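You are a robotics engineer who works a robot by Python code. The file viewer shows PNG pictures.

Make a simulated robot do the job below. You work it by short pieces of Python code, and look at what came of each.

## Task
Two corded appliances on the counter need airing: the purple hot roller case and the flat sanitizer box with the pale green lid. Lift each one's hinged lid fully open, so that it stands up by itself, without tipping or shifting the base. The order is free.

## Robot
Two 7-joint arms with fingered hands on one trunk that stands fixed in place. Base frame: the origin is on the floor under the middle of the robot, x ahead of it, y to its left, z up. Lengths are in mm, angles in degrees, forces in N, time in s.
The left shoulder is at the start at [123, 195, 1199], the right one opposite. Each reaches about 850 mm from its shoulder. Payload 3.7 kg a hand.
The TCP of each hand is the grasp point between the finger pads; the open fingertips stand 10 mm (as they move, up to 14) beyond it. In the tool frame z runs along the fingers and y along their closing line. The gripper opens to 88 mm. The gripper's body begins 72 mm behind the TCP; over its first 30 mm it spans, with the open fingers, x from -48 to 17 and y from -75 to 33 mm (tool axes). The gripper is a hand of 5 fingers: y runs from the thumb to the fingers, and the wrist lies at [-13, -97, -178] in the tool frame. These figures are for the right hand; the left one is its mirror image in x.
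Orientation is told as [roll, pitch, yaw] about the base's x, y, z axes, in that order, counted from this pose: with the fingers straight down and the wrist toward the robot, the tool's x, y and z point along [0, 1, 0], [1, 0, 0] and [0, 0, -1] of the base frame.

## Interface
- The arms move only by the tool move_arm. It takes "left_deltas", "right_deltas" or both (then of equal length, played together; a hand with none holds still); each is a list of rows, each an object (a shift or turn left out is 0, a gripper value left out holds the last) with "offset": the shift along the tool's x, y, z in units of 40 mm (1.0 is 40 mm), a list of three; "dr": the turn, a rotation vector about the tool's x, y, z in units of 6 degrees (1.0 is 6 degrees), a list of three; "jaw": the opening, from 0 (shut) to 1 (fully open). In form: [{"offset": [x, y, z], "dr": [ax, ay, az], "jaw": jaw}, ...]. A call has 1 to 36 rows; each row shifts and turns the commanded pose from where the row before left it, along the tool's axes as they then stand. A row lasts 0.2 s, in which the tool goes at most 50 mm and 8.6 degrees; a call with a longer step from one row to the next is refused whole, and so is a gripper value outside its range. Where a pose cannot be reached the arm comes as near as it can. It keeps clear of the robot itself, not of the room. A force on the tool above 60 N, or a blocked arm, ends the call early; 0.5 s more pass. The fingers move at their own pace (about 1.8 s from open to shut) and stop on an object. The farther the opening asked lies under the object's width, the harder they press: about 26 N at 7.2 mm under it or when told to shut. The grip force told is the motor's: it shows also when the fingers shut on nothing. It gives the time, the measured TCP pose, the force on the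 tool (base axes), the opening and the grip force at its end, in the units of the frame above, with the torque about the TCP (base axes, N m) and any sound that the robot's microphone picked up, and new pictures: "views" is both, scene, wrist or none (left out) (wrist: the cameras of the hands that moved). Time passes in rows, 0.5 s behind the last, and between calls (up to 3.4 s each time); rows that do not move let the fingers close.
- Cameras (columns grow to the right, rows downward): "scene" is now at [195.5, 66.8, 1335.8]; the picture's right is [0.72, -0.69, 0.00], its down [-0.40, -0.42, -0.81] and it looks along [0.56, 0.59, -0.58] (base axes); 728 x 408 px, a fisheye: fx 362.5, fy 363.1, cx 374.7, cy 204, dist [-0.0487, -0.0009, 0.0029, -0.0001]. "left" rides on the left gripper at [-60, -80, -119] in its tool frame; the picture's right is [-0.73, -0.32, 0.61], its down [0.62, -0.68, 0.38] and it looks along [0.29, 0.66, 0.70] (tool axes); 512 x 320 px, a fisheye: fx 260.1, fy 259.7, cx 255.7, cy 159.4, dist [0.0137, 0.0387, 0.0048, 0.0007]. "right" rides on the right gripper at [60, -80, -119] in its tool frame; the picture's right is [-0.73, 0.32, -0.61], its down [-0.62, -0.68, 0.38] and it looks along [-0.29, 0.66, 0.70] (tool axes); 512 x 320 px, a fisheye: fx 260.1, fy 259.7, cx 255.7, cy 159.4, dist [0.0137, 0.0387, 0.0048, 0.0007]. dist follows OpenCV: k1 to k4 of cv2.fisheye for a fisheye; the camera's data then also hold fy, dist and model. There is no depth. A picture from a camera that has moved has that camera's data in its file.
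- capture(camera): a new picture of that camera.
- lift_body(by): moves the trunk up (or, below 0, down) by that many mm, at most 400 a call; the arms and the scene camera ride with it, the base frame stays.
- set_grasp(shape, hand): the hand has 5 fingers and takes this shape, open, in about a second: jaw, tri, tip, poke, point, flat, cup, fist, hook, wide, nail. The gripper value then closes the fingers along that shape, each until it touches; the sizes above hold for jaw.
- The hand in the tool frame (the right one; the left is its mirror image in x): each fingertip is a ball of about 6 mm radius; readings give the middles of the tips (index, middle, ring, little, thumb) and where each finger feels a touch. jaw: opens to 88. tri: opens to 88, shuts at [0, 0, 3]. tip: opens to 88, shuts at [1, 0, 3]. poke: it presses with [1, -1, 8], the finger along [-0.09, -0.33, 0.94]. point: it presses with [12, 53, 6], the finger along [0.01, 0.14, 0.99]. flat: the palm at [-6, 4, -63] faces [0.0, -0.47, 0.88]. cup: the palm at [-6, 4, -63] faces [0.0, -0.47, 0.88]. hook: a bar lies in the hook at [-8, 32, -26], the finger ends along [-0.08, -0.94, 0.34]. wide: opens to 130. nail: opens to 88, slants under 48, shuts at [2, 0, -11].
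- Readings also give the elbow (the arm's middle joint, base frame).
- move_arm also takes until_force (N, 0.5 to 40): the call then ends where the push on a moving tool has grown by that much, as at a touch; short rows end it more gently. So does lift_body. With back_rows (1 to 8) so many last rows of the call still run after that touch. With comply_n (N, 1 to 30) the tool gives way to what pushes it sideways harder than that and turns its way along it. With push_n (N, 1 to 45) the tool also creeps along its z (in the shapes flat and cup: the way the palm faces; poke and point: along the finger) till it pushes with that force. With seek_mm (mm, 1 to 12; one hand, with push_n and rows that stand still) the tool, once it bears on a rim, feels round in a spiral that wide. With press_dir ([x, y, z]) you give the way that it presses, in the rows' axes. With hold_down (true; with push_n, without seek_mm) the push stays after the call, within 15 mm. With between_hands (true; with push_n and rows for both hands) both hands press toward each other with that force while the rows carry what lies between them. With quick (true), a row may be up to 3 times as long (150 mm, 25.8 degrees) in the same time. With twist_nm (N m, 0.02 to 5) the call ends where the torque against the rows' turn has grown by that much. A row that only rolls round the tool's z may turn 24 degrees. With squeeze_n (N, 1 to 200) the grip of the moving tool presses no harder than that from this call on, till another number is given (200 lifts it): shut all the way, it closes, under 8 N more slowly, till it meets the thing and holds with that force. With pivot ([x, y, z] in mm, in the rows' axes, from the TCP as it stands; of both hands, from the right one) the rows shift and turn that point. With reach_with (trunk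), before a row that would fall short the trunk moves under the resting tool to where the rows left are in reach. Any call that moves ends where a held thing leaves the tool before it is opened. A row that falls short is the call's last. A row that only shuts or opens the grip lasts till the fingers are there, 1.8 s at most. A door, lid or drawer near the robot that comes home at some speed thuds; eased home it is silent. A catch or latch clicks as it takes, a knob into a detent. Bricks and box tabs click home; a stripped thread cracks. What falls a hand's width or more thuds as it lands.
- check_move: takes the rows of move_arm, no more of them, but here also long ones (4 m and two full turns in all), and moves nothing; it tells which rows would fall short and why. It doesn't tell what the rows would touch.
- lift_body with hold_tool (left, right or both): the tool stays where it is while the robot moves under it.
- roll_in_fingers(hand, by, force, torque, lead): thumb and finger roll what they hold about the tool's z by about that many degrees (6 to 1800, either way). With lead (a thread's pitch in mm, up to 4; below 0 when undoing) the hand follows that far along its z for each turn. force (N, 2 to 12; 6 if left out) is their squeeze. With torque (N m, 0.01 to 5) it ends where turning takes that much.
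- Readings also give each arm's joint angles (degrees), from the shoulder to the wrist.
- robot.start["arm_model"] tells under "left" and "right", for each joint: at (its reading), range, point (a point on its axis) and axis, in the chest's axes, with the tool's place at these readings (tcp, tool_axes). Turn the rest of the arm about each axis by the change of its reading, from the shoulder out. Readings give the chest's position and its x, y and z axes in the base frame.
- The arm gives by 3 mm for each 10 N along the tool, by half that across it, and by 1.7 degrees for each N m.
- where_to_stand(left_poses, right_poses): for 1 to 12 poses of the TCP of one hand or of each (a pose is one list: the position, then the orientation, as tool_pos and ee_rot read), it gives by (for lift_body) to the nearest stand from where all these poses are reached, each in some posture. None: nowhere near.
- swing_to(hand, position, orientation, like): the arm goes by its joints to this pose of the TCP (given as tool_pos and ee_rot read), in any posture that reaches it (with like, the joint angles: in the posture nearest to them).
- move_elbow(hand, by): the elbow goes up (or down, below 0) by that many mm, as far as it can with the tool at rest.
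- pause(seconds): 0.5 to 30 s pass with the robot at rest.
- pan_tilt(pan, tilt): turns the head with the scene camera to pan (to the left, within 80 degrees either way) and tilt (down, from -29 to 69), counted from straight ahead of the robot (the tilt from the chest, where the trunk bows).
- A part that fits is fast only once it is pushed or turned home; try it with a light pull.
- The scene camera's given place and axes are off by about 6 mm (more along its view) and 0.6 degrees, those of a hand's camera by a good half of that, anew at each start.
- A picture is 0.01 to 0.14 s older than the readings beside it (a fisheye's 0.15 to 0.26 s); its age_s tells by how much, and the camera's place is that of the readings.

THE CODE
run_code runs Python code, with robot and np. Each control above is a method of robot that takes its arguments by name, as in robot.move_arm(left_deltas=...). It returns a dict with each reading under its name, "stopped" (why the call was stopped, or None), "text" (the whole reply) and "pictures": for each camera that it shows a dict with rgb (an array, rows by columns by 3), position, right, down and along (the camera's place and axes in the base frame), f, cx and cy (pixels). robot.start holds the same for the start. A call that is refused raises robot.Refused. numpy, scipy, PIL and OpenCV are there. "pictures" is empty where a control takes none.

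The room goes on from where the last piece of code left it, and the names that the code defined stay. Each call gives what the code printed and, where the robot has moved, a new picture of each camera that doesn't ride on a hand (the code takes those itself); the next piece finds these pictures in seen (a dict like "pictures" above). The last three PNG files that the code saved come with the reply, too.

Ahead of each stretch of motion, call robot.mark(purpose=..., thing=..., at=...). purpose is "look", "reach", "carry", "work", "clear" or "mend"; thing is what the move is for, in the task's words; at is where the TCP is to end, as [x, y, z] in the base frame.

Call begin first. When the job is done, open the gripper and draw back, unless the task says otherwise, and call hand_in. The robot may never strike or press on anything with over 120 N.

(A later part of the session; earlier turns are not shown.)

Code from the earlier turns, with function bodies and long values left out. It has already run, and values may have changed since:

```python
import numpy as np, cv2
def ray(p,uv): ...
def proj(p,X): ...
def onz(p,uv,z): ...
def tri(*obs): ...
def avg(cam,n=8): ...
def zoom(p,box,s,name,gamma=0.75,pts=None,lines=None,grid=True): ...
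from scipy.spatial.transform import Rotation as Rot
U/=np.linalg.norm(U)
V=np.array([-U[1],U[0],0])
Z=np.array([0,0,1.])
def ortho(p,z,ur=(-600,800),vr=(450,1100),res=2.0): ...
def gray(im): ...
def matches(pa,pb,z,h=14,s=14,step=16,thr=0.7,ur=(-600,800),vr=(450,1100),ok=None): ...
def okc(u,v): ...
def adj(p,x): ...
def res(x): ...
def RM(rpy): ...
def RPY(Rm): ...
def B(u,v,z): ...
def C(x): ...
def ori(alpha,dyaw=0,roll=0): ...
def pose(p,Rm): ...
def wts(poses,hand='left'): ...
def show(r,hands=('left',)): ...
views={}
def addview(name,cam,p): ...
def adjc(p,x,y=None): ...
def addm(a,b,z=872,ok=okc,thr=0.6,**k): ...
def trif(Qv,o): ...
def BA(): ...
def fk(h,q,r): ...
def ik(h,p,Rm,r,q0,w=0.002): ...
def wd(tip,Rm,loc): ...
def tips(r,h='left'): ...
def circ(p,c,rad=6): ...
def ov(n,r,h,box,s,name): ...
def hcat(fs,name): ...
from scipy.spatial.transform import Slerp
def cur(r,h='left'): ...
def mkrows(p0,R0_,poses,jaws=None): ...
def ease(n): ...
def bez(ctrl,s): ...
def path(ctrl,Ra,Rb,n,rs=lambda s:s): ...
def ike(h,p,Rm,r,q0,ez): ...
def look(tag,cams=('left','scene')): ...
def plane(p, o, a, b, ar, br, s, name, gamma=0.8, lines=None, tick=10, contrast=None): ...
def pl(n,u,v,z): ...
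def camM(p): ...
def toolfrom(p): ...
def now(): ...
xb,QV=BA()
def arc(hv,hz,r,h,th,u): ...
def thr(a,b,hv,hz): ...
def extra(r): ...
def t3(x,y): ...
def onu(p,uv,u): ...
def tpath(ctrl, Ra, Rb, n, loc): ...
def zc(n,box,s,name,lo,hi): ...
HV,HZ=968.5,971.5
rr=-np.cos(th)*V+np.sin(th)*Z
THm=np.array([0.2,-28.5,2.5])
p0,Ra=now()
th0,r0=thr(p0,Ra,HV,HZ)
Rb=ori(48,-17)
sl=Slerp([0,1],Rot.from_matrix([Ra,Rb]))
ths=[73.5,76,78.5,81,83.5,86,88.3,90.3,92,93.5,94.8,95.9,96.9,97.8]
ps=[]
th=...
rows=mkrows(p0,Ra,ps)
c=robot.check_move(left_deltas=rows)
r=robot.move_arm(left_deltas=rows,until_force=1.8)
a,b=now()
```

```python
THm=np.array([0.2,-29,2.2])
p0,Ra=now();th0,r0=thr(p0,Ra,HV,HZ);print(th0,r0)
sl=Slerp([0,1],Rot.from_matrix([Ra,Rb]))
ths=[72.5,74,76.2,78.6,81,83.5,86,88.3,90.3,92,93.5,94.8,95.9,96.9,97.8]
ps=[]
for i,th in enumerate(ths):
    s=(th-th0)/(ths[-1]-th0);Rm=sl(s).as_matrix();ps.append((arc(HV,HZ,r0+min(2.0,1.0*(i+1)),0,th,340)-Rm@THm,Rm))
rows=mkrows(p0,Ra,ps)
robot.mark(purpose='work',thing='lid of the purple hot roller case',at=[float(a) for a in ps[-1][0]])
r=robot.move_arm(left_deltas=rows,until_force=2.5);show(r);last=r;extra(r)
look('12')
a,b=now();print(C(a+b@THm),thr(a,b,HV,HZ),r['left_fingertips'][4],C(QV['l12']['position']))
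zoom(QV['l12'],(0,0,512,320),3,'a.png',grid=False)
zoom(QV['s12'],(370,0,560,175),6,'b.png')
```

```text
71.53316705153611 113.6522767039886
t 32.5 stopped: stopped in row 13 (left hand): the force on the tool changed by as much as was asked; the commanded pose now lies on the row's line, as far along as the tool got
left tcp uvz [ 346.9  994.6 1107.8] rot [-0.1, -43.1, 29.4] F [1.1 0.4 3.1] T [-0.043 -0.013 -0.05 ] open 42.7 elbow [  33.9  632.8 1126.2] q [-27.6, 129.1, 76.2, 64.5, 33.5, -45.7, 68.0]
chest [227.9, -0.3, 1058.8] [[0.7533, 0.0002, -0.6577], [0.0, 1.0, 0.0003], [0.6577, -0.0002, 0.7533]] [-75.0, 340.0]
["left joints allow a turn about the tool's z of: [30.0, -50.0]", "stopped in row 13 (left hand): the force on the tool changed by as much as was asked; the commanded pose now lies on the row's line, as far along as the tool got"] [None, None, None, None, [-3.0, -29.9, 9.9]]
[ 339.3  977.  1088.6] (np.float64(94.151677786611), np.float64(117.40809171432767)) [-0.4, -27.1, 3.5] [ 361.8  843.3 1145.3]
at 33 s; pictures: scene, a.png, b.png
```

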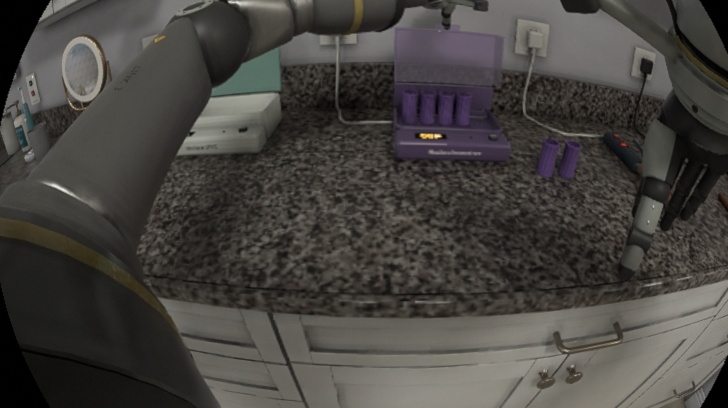

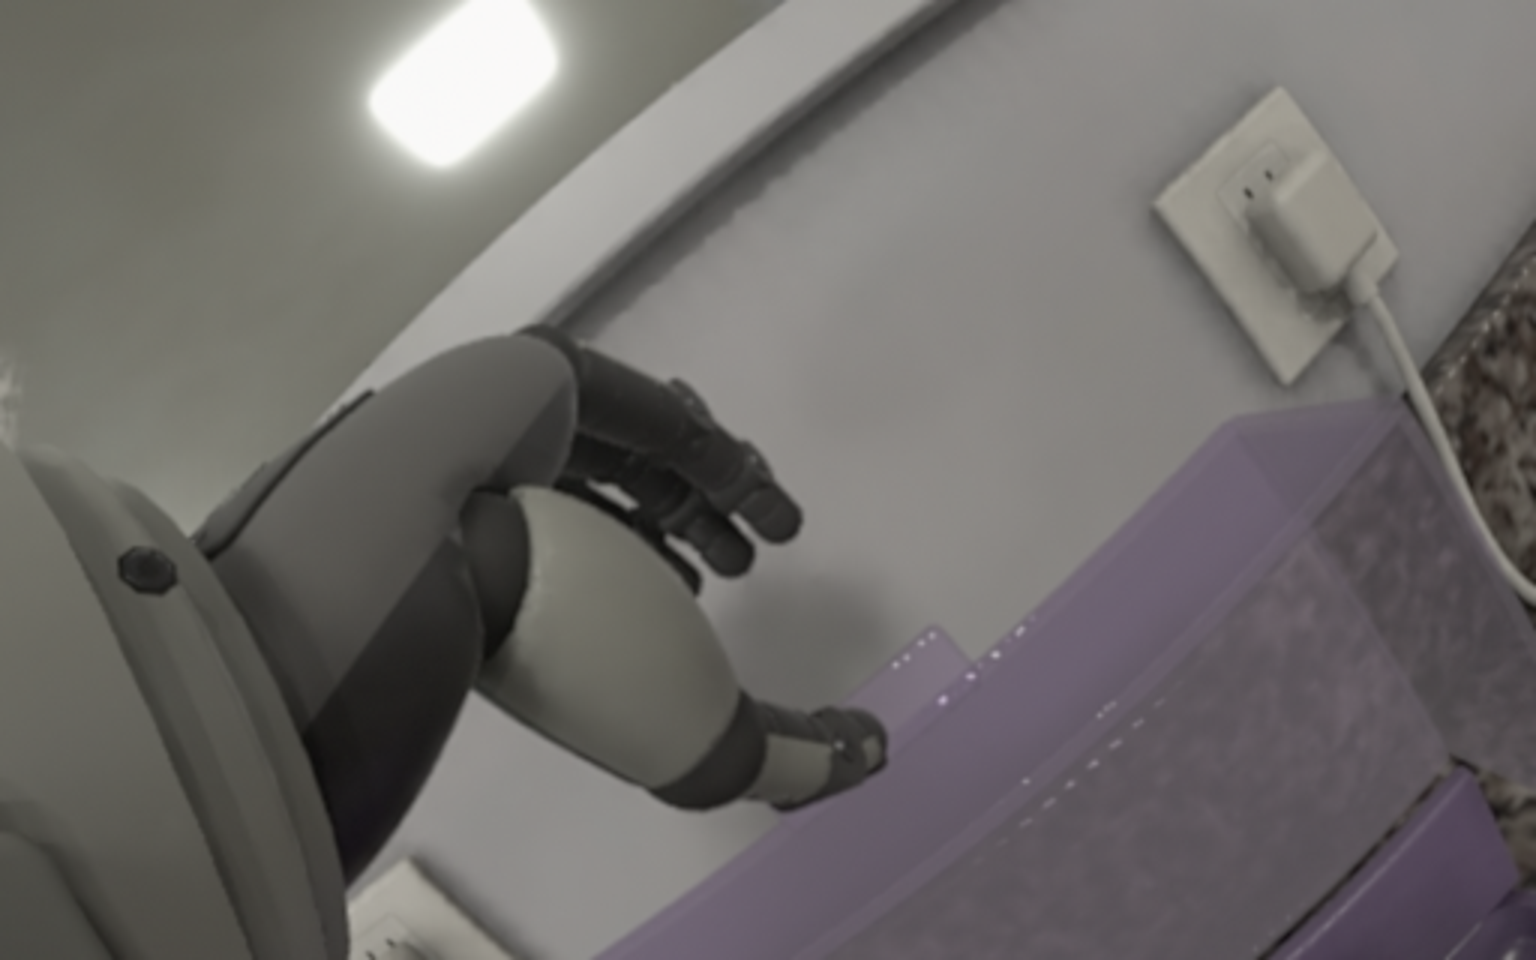

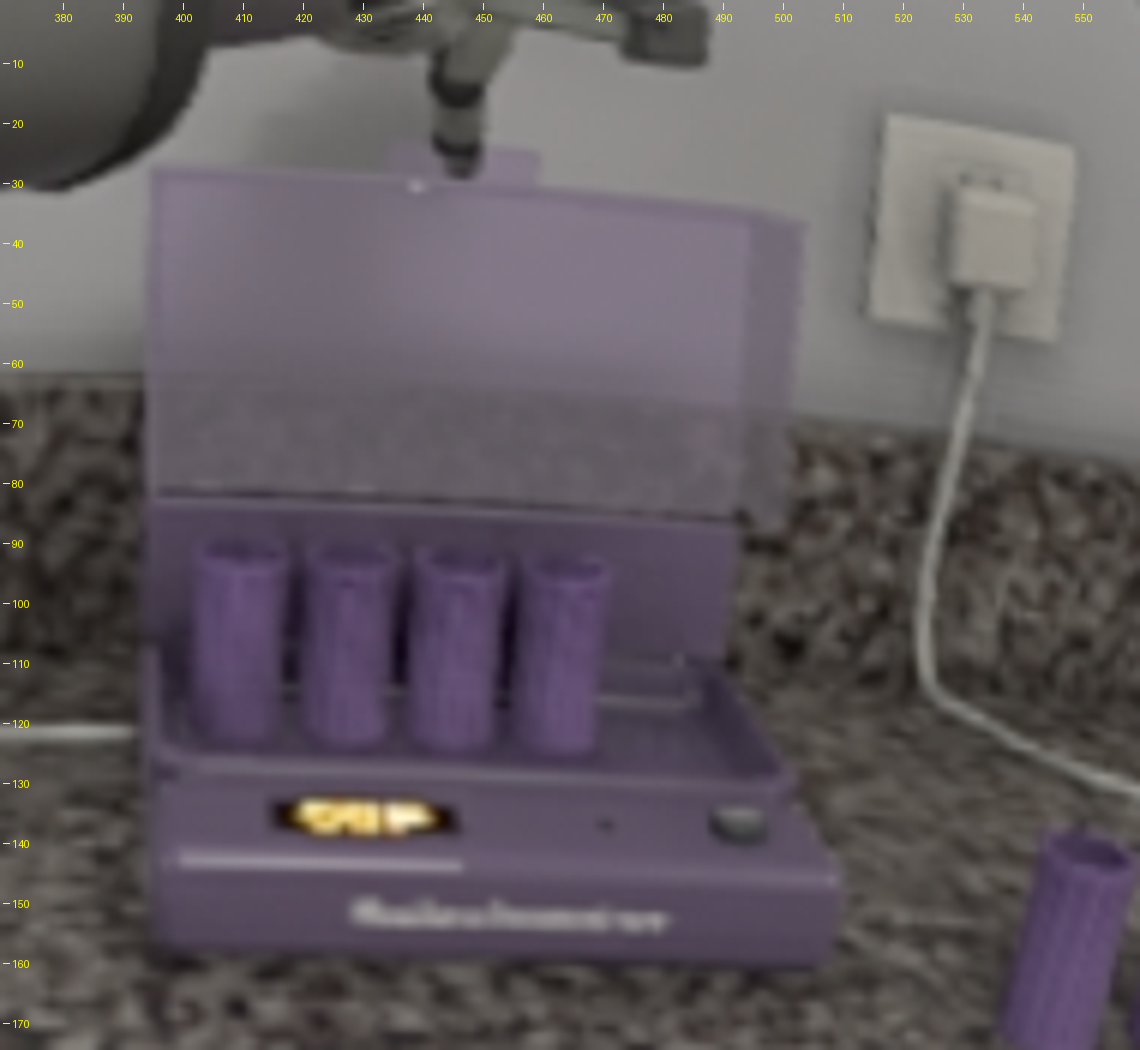

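```python
for nm,o in [('tab',{'l12':t3(936,624),'s12':(459.5,24.7)}),('top',{'l12':t3(1232,418),'s12':(494.5,34.3)}),('skirt',{'l12':t3(1402,397),'s12':(503.8,36)}),('hinge',{'l12':t3(1455,757),'s12':(492.5,86)})]:
    x=trif(QV,o);c=C(x);print(nm,c,np.round([np.degrees(np.arctan2(c[2]-HZ,HV-c[1])),np.hypot(c[2]-HZ,HV-c[1])],1),[np.round(proj(QV['l12' if i==0 else 's12'],x)-uv,1) for i,uv in enumerate(o.values())],'on u',C(onu(QV['l12'],o['l12'],364 if nm=='tab' else 437.5)))
print(C(a+b@np.array(last['left_fingertips'][4])),C(a+b@np.array(last['left_touch'][4])))
th=np.radians(97);rr=-np.cos(th)*V+np.sin(th)*Z
plane(QV['l12'],B(0,HV,HZ),U,rr,(290,450),(70,135),9,'a.png',contrast=(40,160))
```

```text
tab [ 367.8  992.9 1090.8] [101.6 121.8] [array([ 1.7, -0.1]), array([-0.4, -0.3])] on u [ 364.   906.2 1122.7]
top [ 441.3  986.2 1079.5] [ 99.3 109.4] [array([-0.8,  2.8]), array([ 0.8, -0.4])] on u [ 437.5  976.5 1084.8]
skirt [ 441.1  934.2 1084.4] [ 73.1 118. ] [array([-0.1,  0.9]), array([ 0.2, -0.1])] on u [ 437.5  929.8 1087.6]
hinge [442.7 975.8 970.7] [-173.7    7.3] [array([ 0.1, -0.1]), array([-0.,  0.])] on u [437.5 967.3 981.8]
[ 340.6  979.  1089. ] [ 343.7  980.5 1082.4]
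at 33 s; pictures: a.png
```

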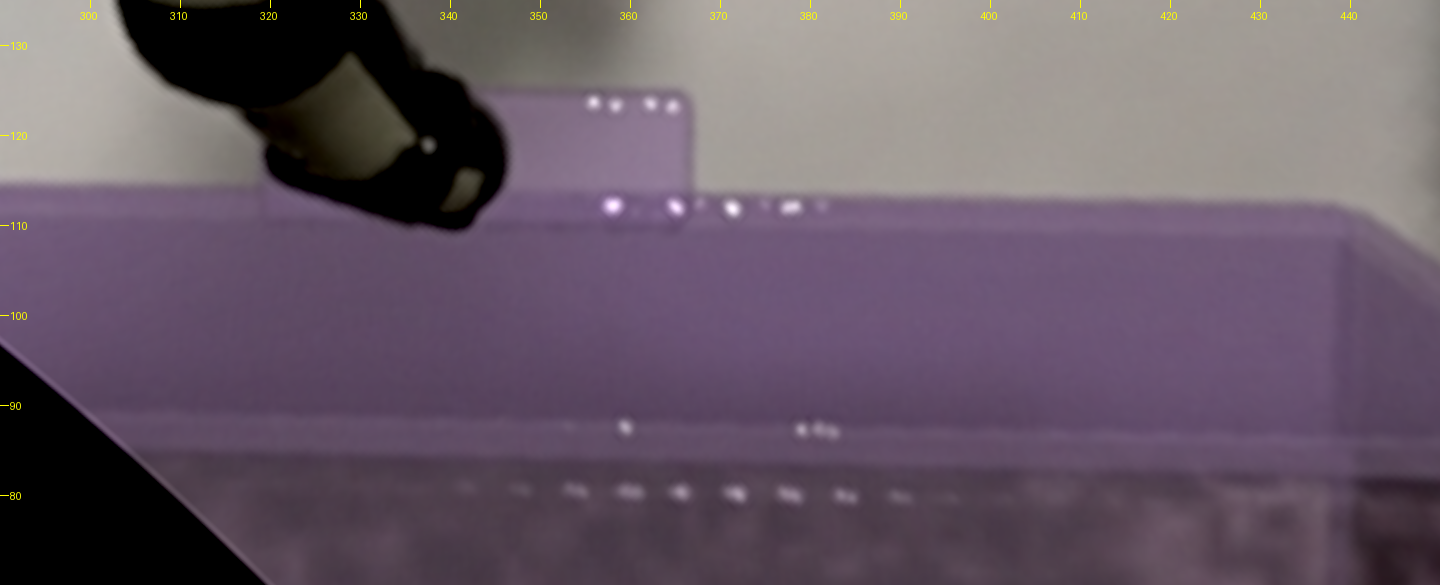

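```python
HV,HZ=970,974.5
p0,Ra=now();th0,r0=thr(p0,Ra,HV,HZ);print(th0,r0)
ps=[(arc(HV,HZ,r0+dr,0,th0+dt,339.3)-Ra@THm,Ra) for dr,dt in [(1.5,0.2),(2.8,0.8),(3.2,1.6),(3.2,2.4),(3.2,3.2)]]
robot.mark(purpose='work',thing='lid of the purple hot roller case',at=[float(a) for a in ps[-1][0]])
r=robot.move_arm(left_deltas=mkrows(p0,Ra,ps));show(r);last=r;extra(r)
look('13')
a,b=now();print(C(a+b@THm),thr(a,b,HV,HZ),r['left_fingertips'][4],C(QV['l13']['position']))
zoom(QV['l13'],(0,0,512,320),3,'a.png',grid=False)
zoom(QV['s13'],(370,0,560,175),6,'b.png')
```

```text
93.5106784302673 114.31452226204674
t 34.0 stopped: None
left tcp uvz [ 344.5 1002.3 1110.3] rot [0.0, -43.0, 29.5] F [-0.2  1.5  2.2] T [-0.05  -0.006  0.   ] open 45.5 elbow [  37.6  634.4 1125.2] q [-27.7, 130.1, 76.1, 61.9, 34.5, -44.4, 66.9]
chest [228.0, -0.2, 1058.7] [[0.7531, 0.0001, -0.6579], [0.0, 1.0, 0.0002], [0.6579, -0.0001, 0.7531]] [-75.0, 340.0]
["left joints allow a turn about the tool's z of: [20.0, -50.0]"] [None, None, None, None, [-3.0, -34.3, 10.2]]
[ 340.2  982.6 1089.8] (np.float64(96.23654339560565), np.float64(115.98642161908433)) [-0.1, -29.7, 2.8] [ 363.   849.  1146.5]
at 34 s; pictures: scene, a.png, b.png
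```

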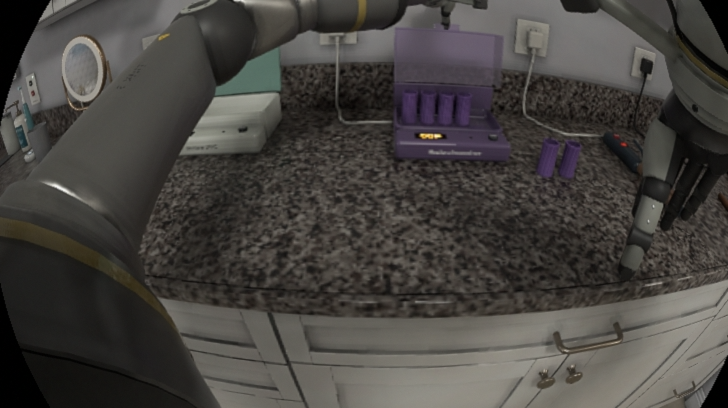

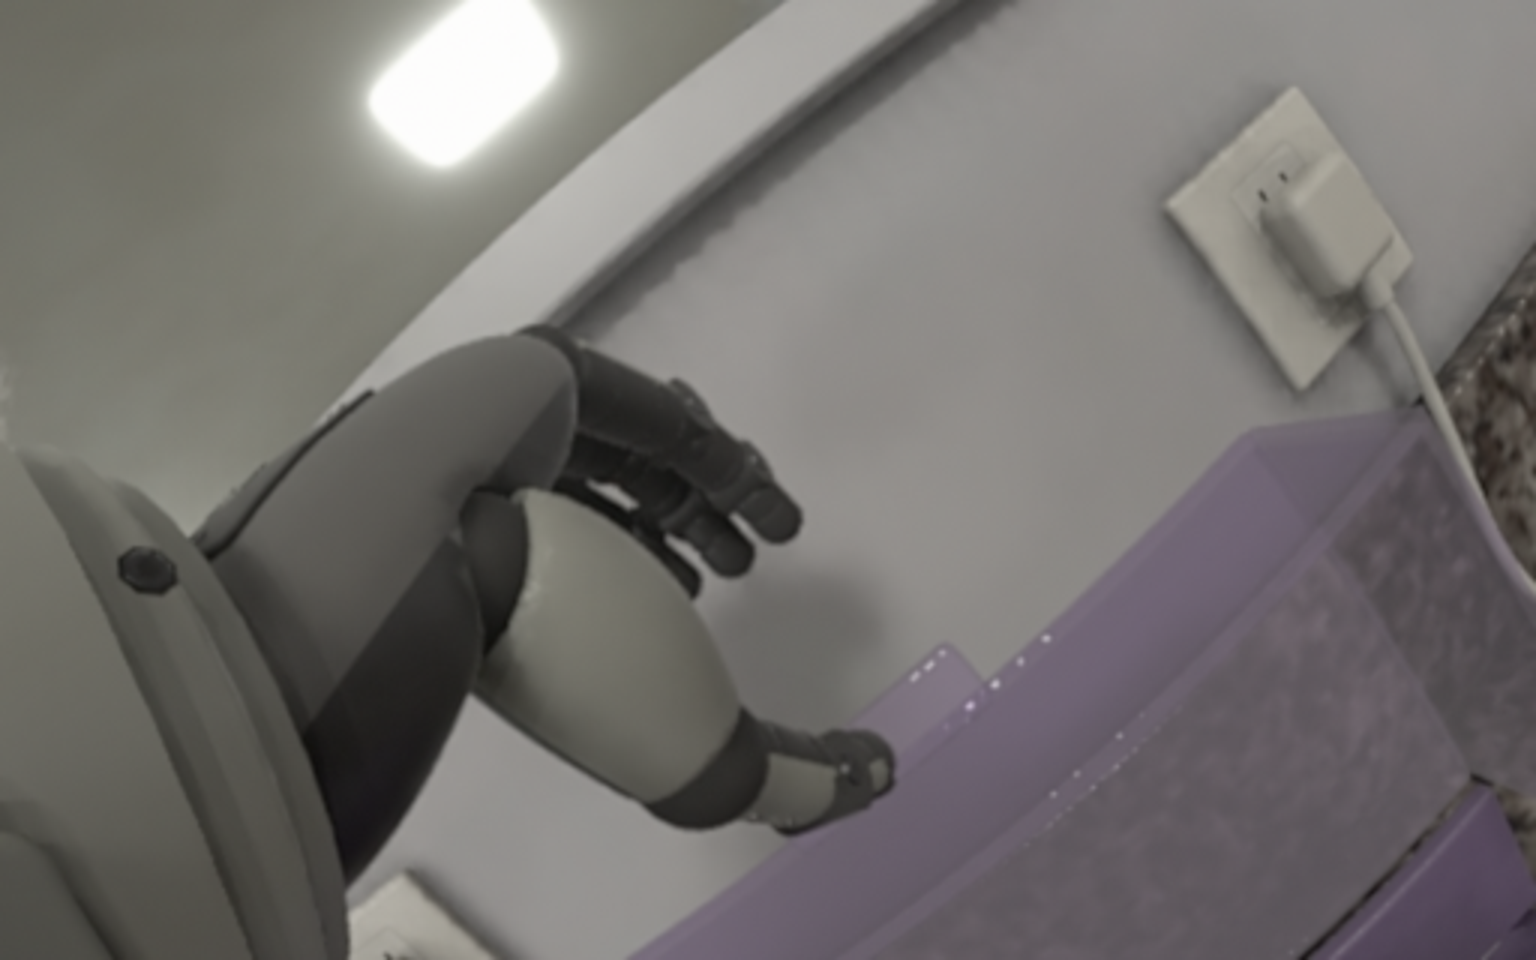

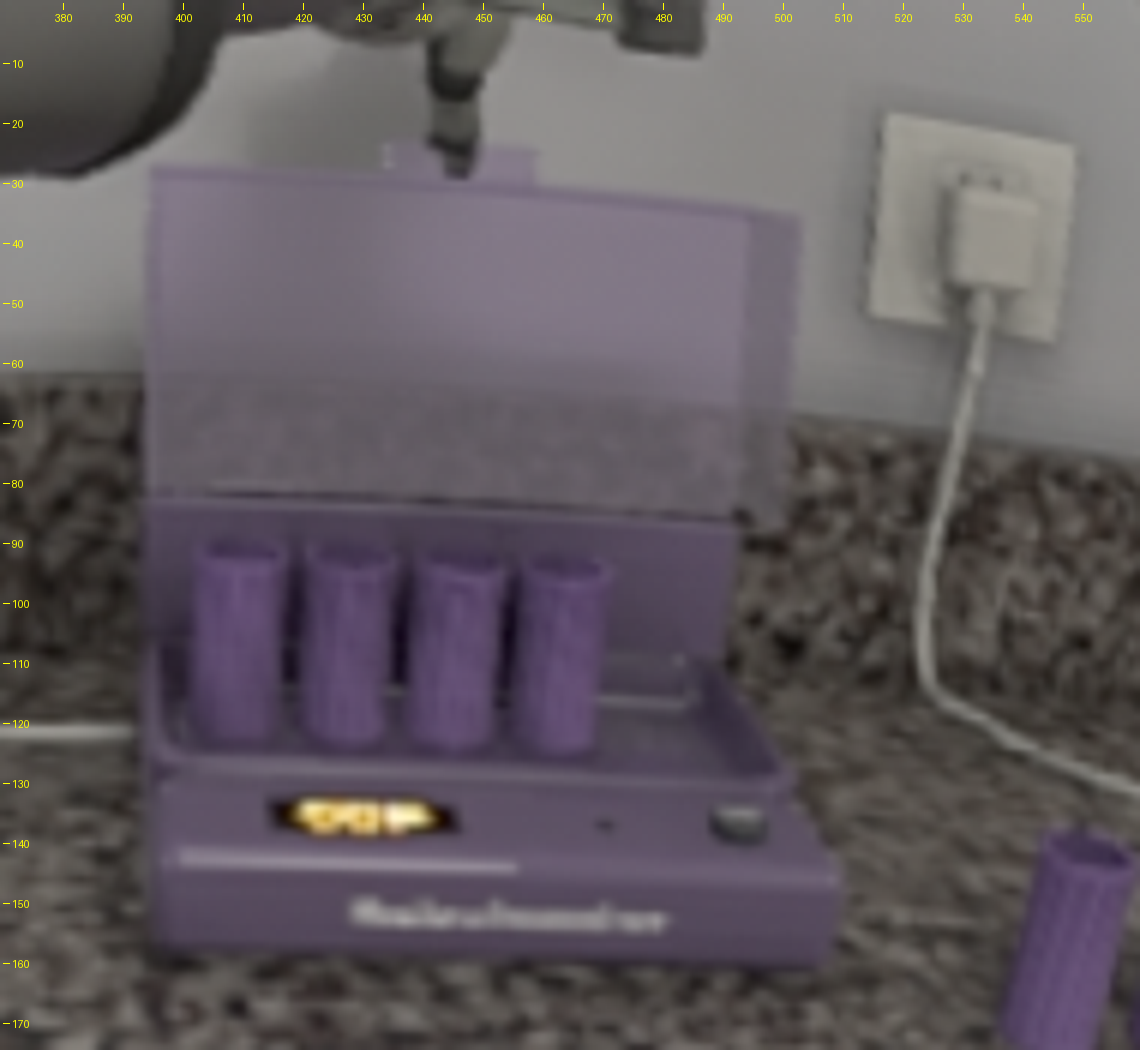

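```python
r=robot.pause(seconds=1.0);show(r);last=r;extra(r);print(r['left_fingertips'][4],r['left_grasp_force'])
def shift(n1,n2,box):
    x0,y0,x1,y1=box
    f=lambda n:cv2.GaussianBlur(views[n][1]['rgb'].mean(2).astype(np.float32),(0,0),0.7)
    A,Bb=f(n1),f(n2);w=np.array([[1,0,x0],[0,1,y0]],np.float32)
    cc,w=cv2.findTransformECC(A[y0:y1,x0:x1],Bb,w,cv2.MOTION_TRANSLATION,(3,100,1e-6),None,1)
    return np.round(w[:,2]-[x0,y0],2)
look('14')
for n in('s10','s11','s12','s13','s14'):
    print(n,'base front',shift('s7',n,(400,139,505,158)),'button',shift('s7',n,(482,131,502,143)),'counter',shift('s7',n,(420,170,520,215)))
for n in('s13','s14'):
    print(n,'rollers',shift('s12',n,(400,88,475,122)),'lid edge',shift('s12',n,(485,28,510,56)),'socket',shift('s12',n,(512,14,552,60)))
```

```text
t 35.0 stopped: None
left tcp uvz [ 346.1  999.8 1109.1] rot [-0.2, -42.6, 29.6] F [ 0.2 -0.2 -0.5] T [-0.001 -0.028  0.03 ] open 44.2 elbow [  37.6  634.4 1125.2] q [-27.6, 130.1, 76.1, 61.8, 35.3, -44.6, 66.4]
chest [228.1, -0.1, 1058.6] [[0.753, 0.0, -0.658], [0.0, 1.0, 0.0001], [0.658, 0.0, 0.753]] [-75.0, 340.0]
[] [None, None, None, None, [-2.4, -33.1, 8.4]]
[1.2, -29.7, 2.2] 0.0
s10 base front [-0.12  0.09] button [-0.04  0.35] counter [0.02 0.22]
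s11 base front [-0.02  0.06] button [-0.03  0.1 ] counter [0.04 0.07]
s12 base front [-0.15  0.08] button [-0.13  0.21] counter [-0.    0.14]
s13 base front [-0.11  0.07] button [-0.12  0.1 ] counter [-0.06  0.05]
s14 base front [-0.1   0.05] button [-0.06  0.06] counter [-0.05  0.02]
s13 rollers [-0.07 -0.15] lid edge [-0.31 -0.57] socket [-0.05 -0.14]
s14 rollers [-0.05 -0.29] lid edge [-0.38 -0.68] socket [-0.04 -0.3 ]
at 35 s; pictures: scene
```

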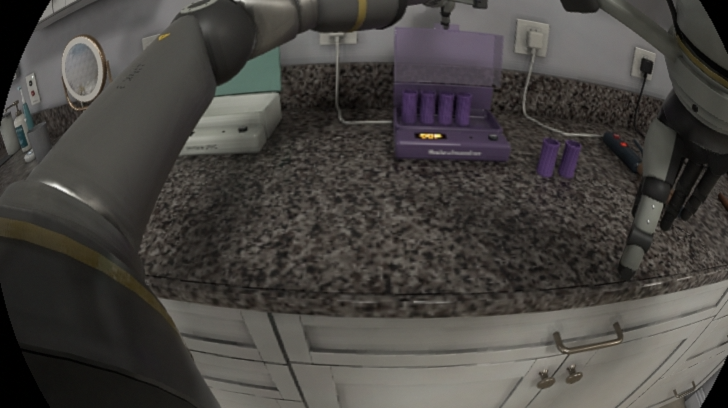

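```python
for i,n in enumerate(('l8','l10','l14')):
    plane(QV[n],B(439.5,0,0),V,Z,(855,1005),(905,1105),3.5,f't{i}.png',contrast=(40,150),tick=20)
hcat(['t0.png','t1.png','t2.png'],'a.png')
for i,n in enumerate(('s7','s10','s14')):
    plane(QV[n],B(437,0,0),V,Z,(855,1005),(905,1105),3.5,f't{i}.png',contrast=(40,150),tick=20)
hcat(['t0.png','t1.png','t2.png'],'b.png')
zoom(QV['l14'],(230,120,512,320),5,'c.png')
```

```text
at 35 s; pictures: t2.png, b.png, c.png
```

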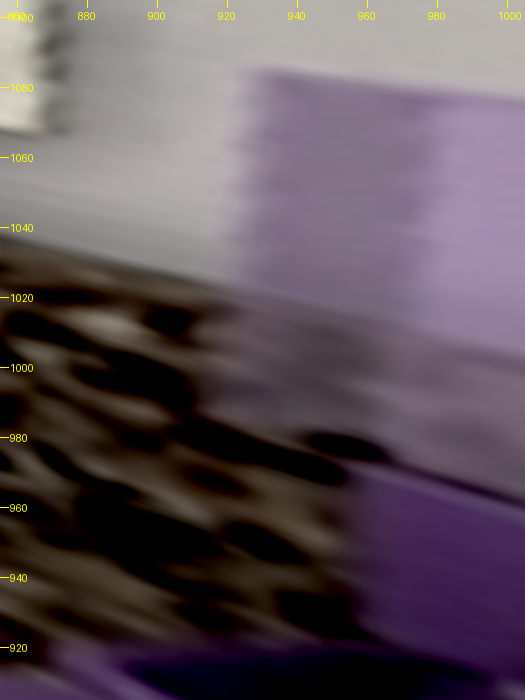

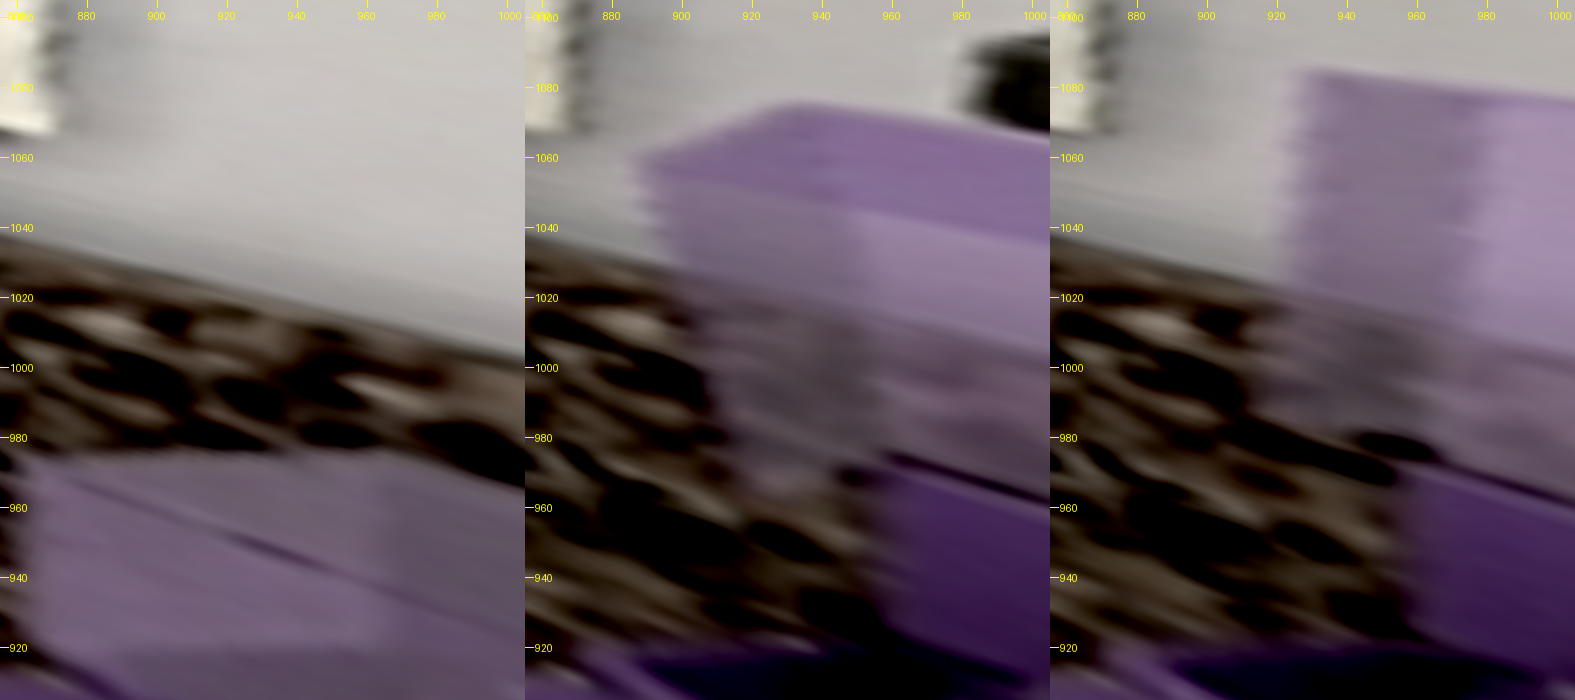

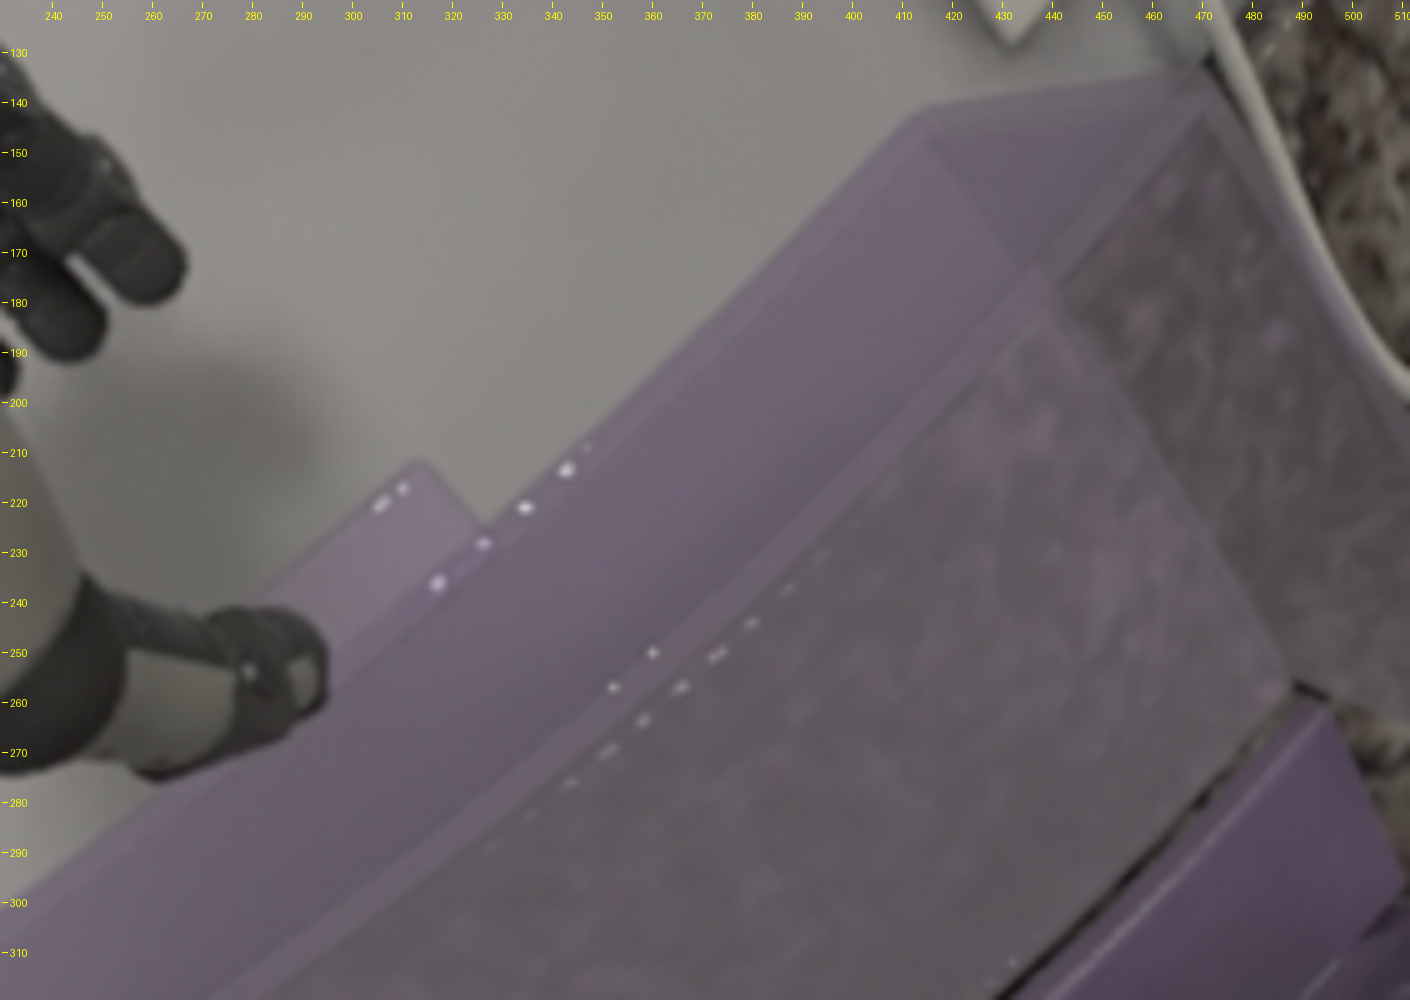

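View /workdir/runs/start0/a.png

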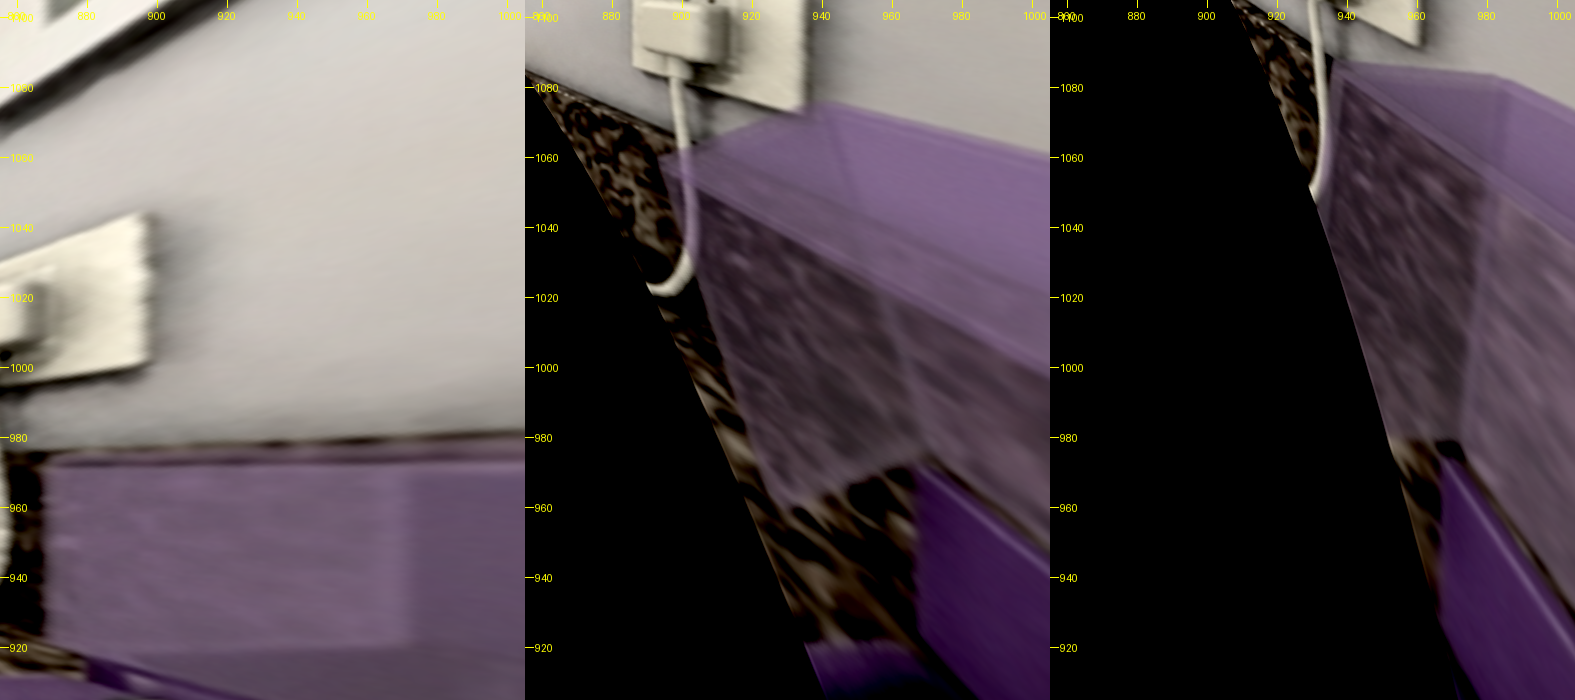

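```python
p0,Ra=now();th0,r0=thr(p0,Ra,HV,HZ);print(th0,r0)
ps=[(arc(HV,HZ,r0+dr,0,th0+dt,340.2)-Ra@THm,Ra) for dr,dt in [(1.2,0.3),(2.0,0.8),(2.0,1.4),(2.0,2.0),(2.0,2.6),(2.0,3.2)]]
robot.mark(purpose='work',thing='lid of the purple hot roller case',at=[float(a) for a in ps[-1][0]])
r=robot.move_arm(left_deltas=mkrows(p0,Ra,ps)+[{}]*3,until_force=2.5);show(r);last=r;extra(r)
look('15')
a,b=now();print(C(a+b@THm),thr(a,b,HV,HZ),r['left_fingertips'][4],C(QV['l15']['position']))
def chk(n):
    print(n,'base front',shift('s7',n,(400,139,505,158)),'button',shift('s7',n,(482,131,502,143)),'counter',shift('s7',n,(420,170,520,215)))
    print(n,'rollers',shift('s12',n,(400,88,475,122)),'lid edge',shift('s12',n,(485,28,510,56)),'socket',shift('s12',n,(512,14,552,60)))
chk('s15')
zoom(QV['l15'],(230,120,512,320),5,'a.png')
zoom(QV['s15'],(370,0,560,175),6,'b.png')
```

```text
96.2258290644258 116.18524002643365
t 37.0 stopped: None
left tcp uvz [ 347.7 1007.7 1111.2] rot [-0.2, -42.6, 29.6] F [0.6 0.7 0.9] T [0.021 0.007 0.01 ] open 43.5 elbow [  49.3  631.8 1126. ] q [-27.9, 131.3, 75.9, 58.8, 36.4, -42.9, 65.2]
chest [228.2, 0.0, 1058.7] [[0.753, 0.0, -0.658], [0.0, 1.0, 0.0], [0.658, 0.0, 0.753]] [-75.0, 340.0]
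["left joints allow a turn about the tool's z of: [20.0, -40.0]"] None
[ 340.2  990.  1090.4] (np.float64(99.79068413722385), np.float64(117.6129669721839)) [0.1, -27.7, 1.9] [ 362.7  856.8 1148.3]
s15 base front [-0.09  0.06] button [-0.09  0.04] counter [-0.02  0.04]
s15 rollers [-0.04 -0.13] lid edge [-3.25 -4.85] socket [-0.01 -0.25]
at 37 s; pictures: scene, a.png, b.png
```

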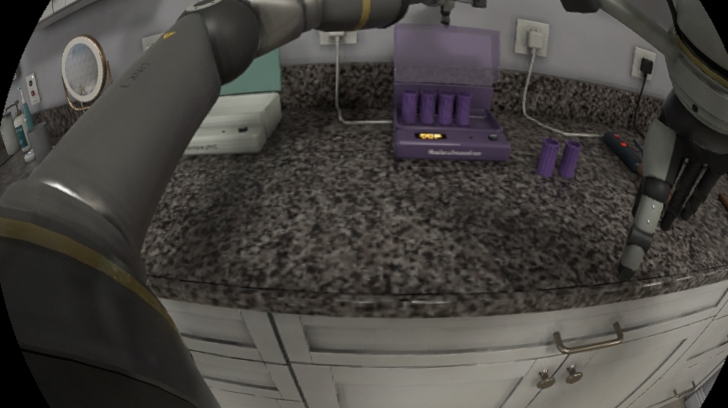

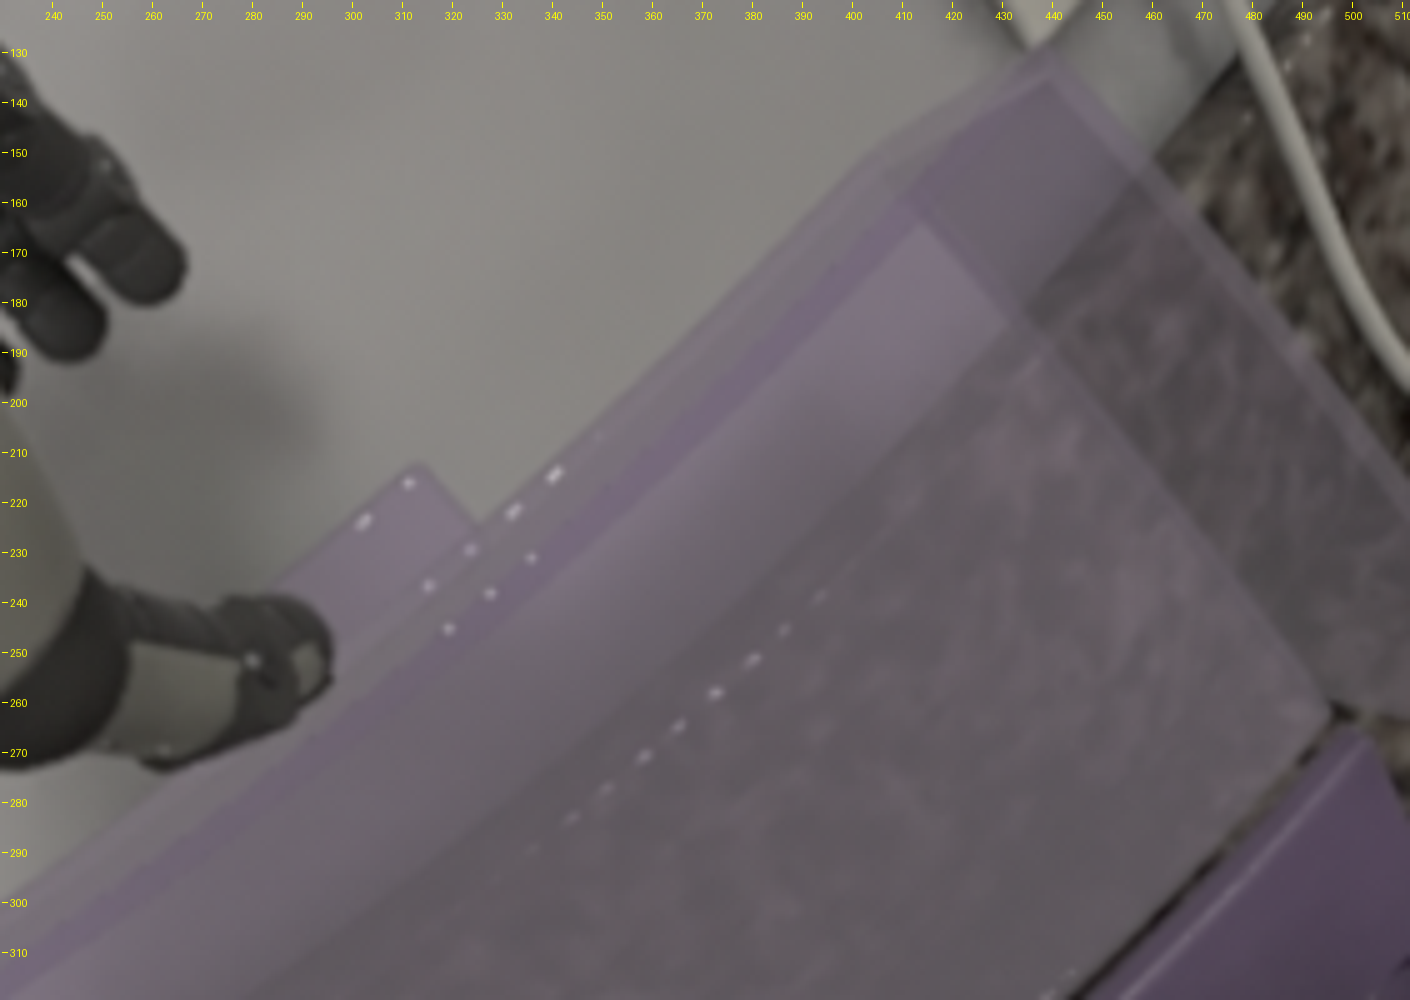

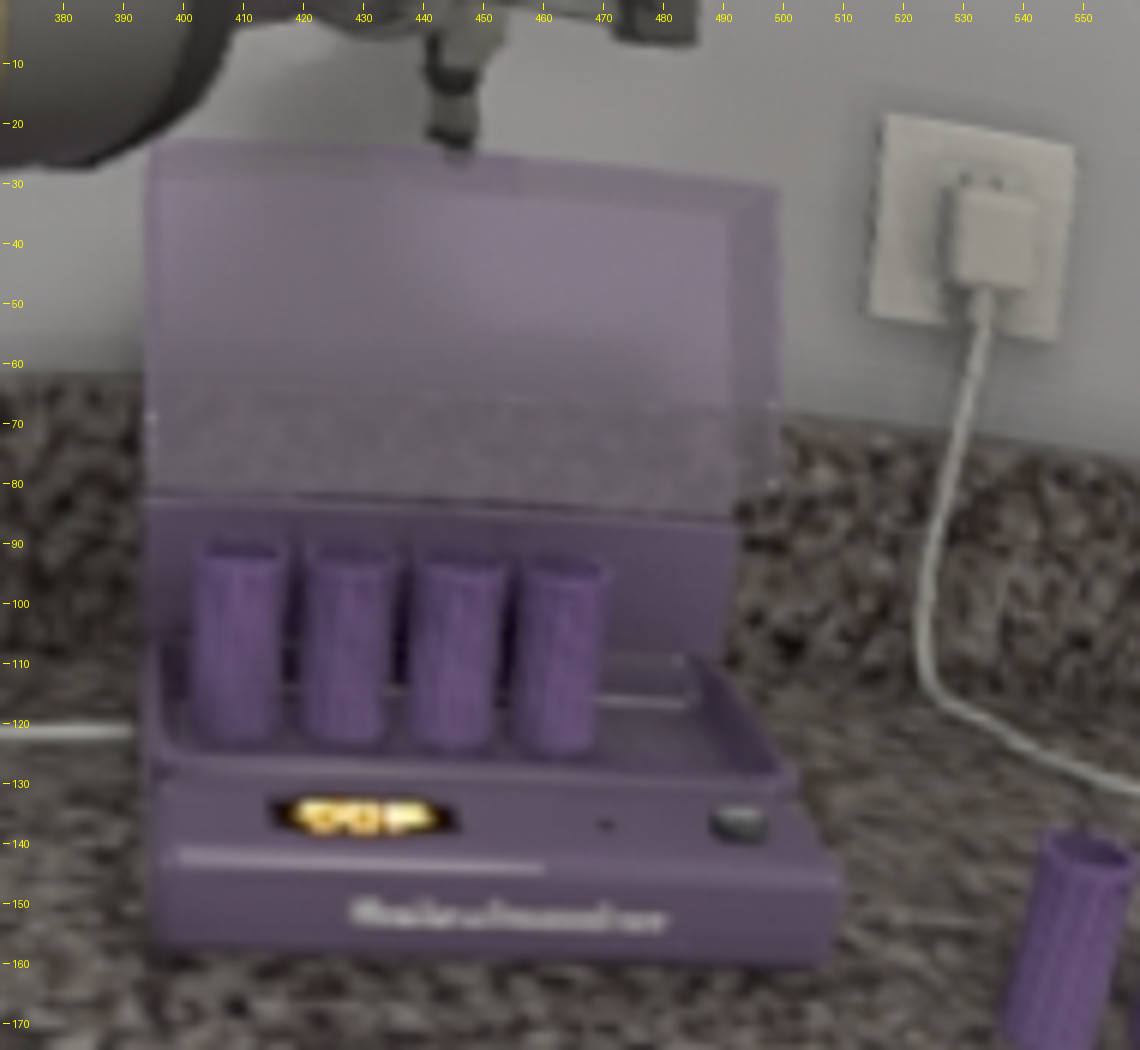

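```python
p0,Ra=now();c0=C(p0);print(c0)
Rb=ori(38,-12)
ctrl=[p0,p0+B(-3,-14,50),p0+B(-25,-100,85),p0+B(-65,-200,85)]
ps=tpath(ctrl,Ra,Rb,12,np.zeros(3))
jaws=[0.5]*4+[0.6,0.7,0.8,0.9,1,1,1,1]
rows=mkrows(p0,Ra,ps,jaws)
q=np.array(last['left_joint angles'])
for (p,Rm),j in zip(ps,jaws):
    q,e=ik('left',p,Rm,last,q,0.02);print('thumb',C(p+Rm@[0,-7-43*j,2]),'idx',C(p+Rm@[0,6+43*j,3]),'elb',C(fk('left',q,last)[2][3]))
c=robot.check_move(left_deltas=rows);assert 'every row is in reach' in c['text'],c['text']
robot.mark(purpose='clear',thing='lid of the purple hot roller case',at=[float(a) for a in ps[-1][0]])
r=robot.move_arm(left_deltas=rows);show(r,('left','right'));last=r;extra(r)
look('16')
chk('s16');print('lid vs before',shift('s15','s16',(485,24,510,56)))
print('green lid',shift('s7','s16',(266,45,290,62)),'green base',shift('s2','s16',(225,120,262,152)),'counter',shift('s2','s16',(280,130,340,170)))
zoom(QV['s16'],(130,0,600,200),3,'a.png')
zoom(QV['l16'],(0,0,512,320),3,'b.png',grid=False)
```

```text
[ 346.2 1009.  1111.6]
thumb [ 340.2  989.  1094.7] idx [ 352.4 1029.  1131.9] elb [  44.8  633.2 1126.6]
thumb [ 339.1  984.  1105.3] idx [ 351.  1023.8 1142.8] elb [  41.5  632.2 1130.5]
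thumb [ 336.4  972.7 1119.8] idx [ 347.9 1012.1 1157.9] elb [  32.8  630.7 1135.5]
thumb [ 331.6  954.3 1134.8] idx [ 342.6  993.2 1173.7] elb [  18.8  628.8 1140. ]
thumb [ 324.   927.4 1144.9] idx [ 335.9  971.3 1190.7] elb [   1.8  626.3 1142.7]
thumb [ 315.   897.2 1152. ] idx [ 327.7  946.  1205.1] elb [ -15.4  623.4 1143.7]
thumb [ 305.4  866.5 1155.8] idx [ 318.6  919.8 1216.4] elb [ -31.   620.3 1143.2]
thumb [ 295.8  837.5 1156.8] idx [ 309.5  895.2 1225. ] elb [ -44.2  617.4 1141.9]
thumb [ 287.1  812.2 1155.5] idx [ 301.2  874.2 1231.3] elb [ -54.4  614.9 1140.3]
thumb [ 280.7  794.9 1156.1] idx [ 294.1  856.  1232.8] elb [ -61.5  613.  1139. ]
thumb [ 276.5  784.1 1156.1] idx [ 289.5  844.7 1233.3] elb [ -65.8  611.8 1138.1]
thumb [ 275.1  780.4 1156. ] idx [ 287.9  840.8 1233.4] elb [ -67.2  611.4 1137.7]
t 39.7 stopped: None
left tcp uvz [ 281.9  808.  1194.4] rot [0.3, -52.1, 33.9] F [ 0.4  0.1 -0.4] T [ 0.007 -0.021 -0.01 ] open 85.8 elbow [ -67.   612.3 1139.3] q [-11.7, 113.6, 77.9, 113.4, 25.5, -82.9, 75.1]
right tcp uvz [ 387.1  438.9 1039.2] rot [0.1, 7.8, 0.0] F [-1.2  0.2  0.2] T [0.001 0.042 0.   ] open 87.5 elbow [ 577.9  210.4 1119.7] q [142.3, 14.0, -67.4, 114.1, -99.3, 113.1, -85.3]
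chest [226.8, -0.5, 1060.3] [[0.756, -0.0001, -0.6546], [0.0, 1.0, -0.0001], [0.6546, 0.0001, 0.756]] [-75.0, 340.0]
["left joints allow a turn about the tool's z of: [230.0, -100.0]"] None
s16 base front [0.67 0.34] button [0.28 1.04] counter [0.27 0.69]
s16 rollers [0.23 0.61] lid edge [ 14.73 -20.89] socket [0.01 0.68]
lid vs before [-2.3  -0.44]
green lid [ 0.58 -3.15] green base [2.78 2.18] counter [2.14 1.73]
at 40 s; pictures: scene, a.png, b.png
```

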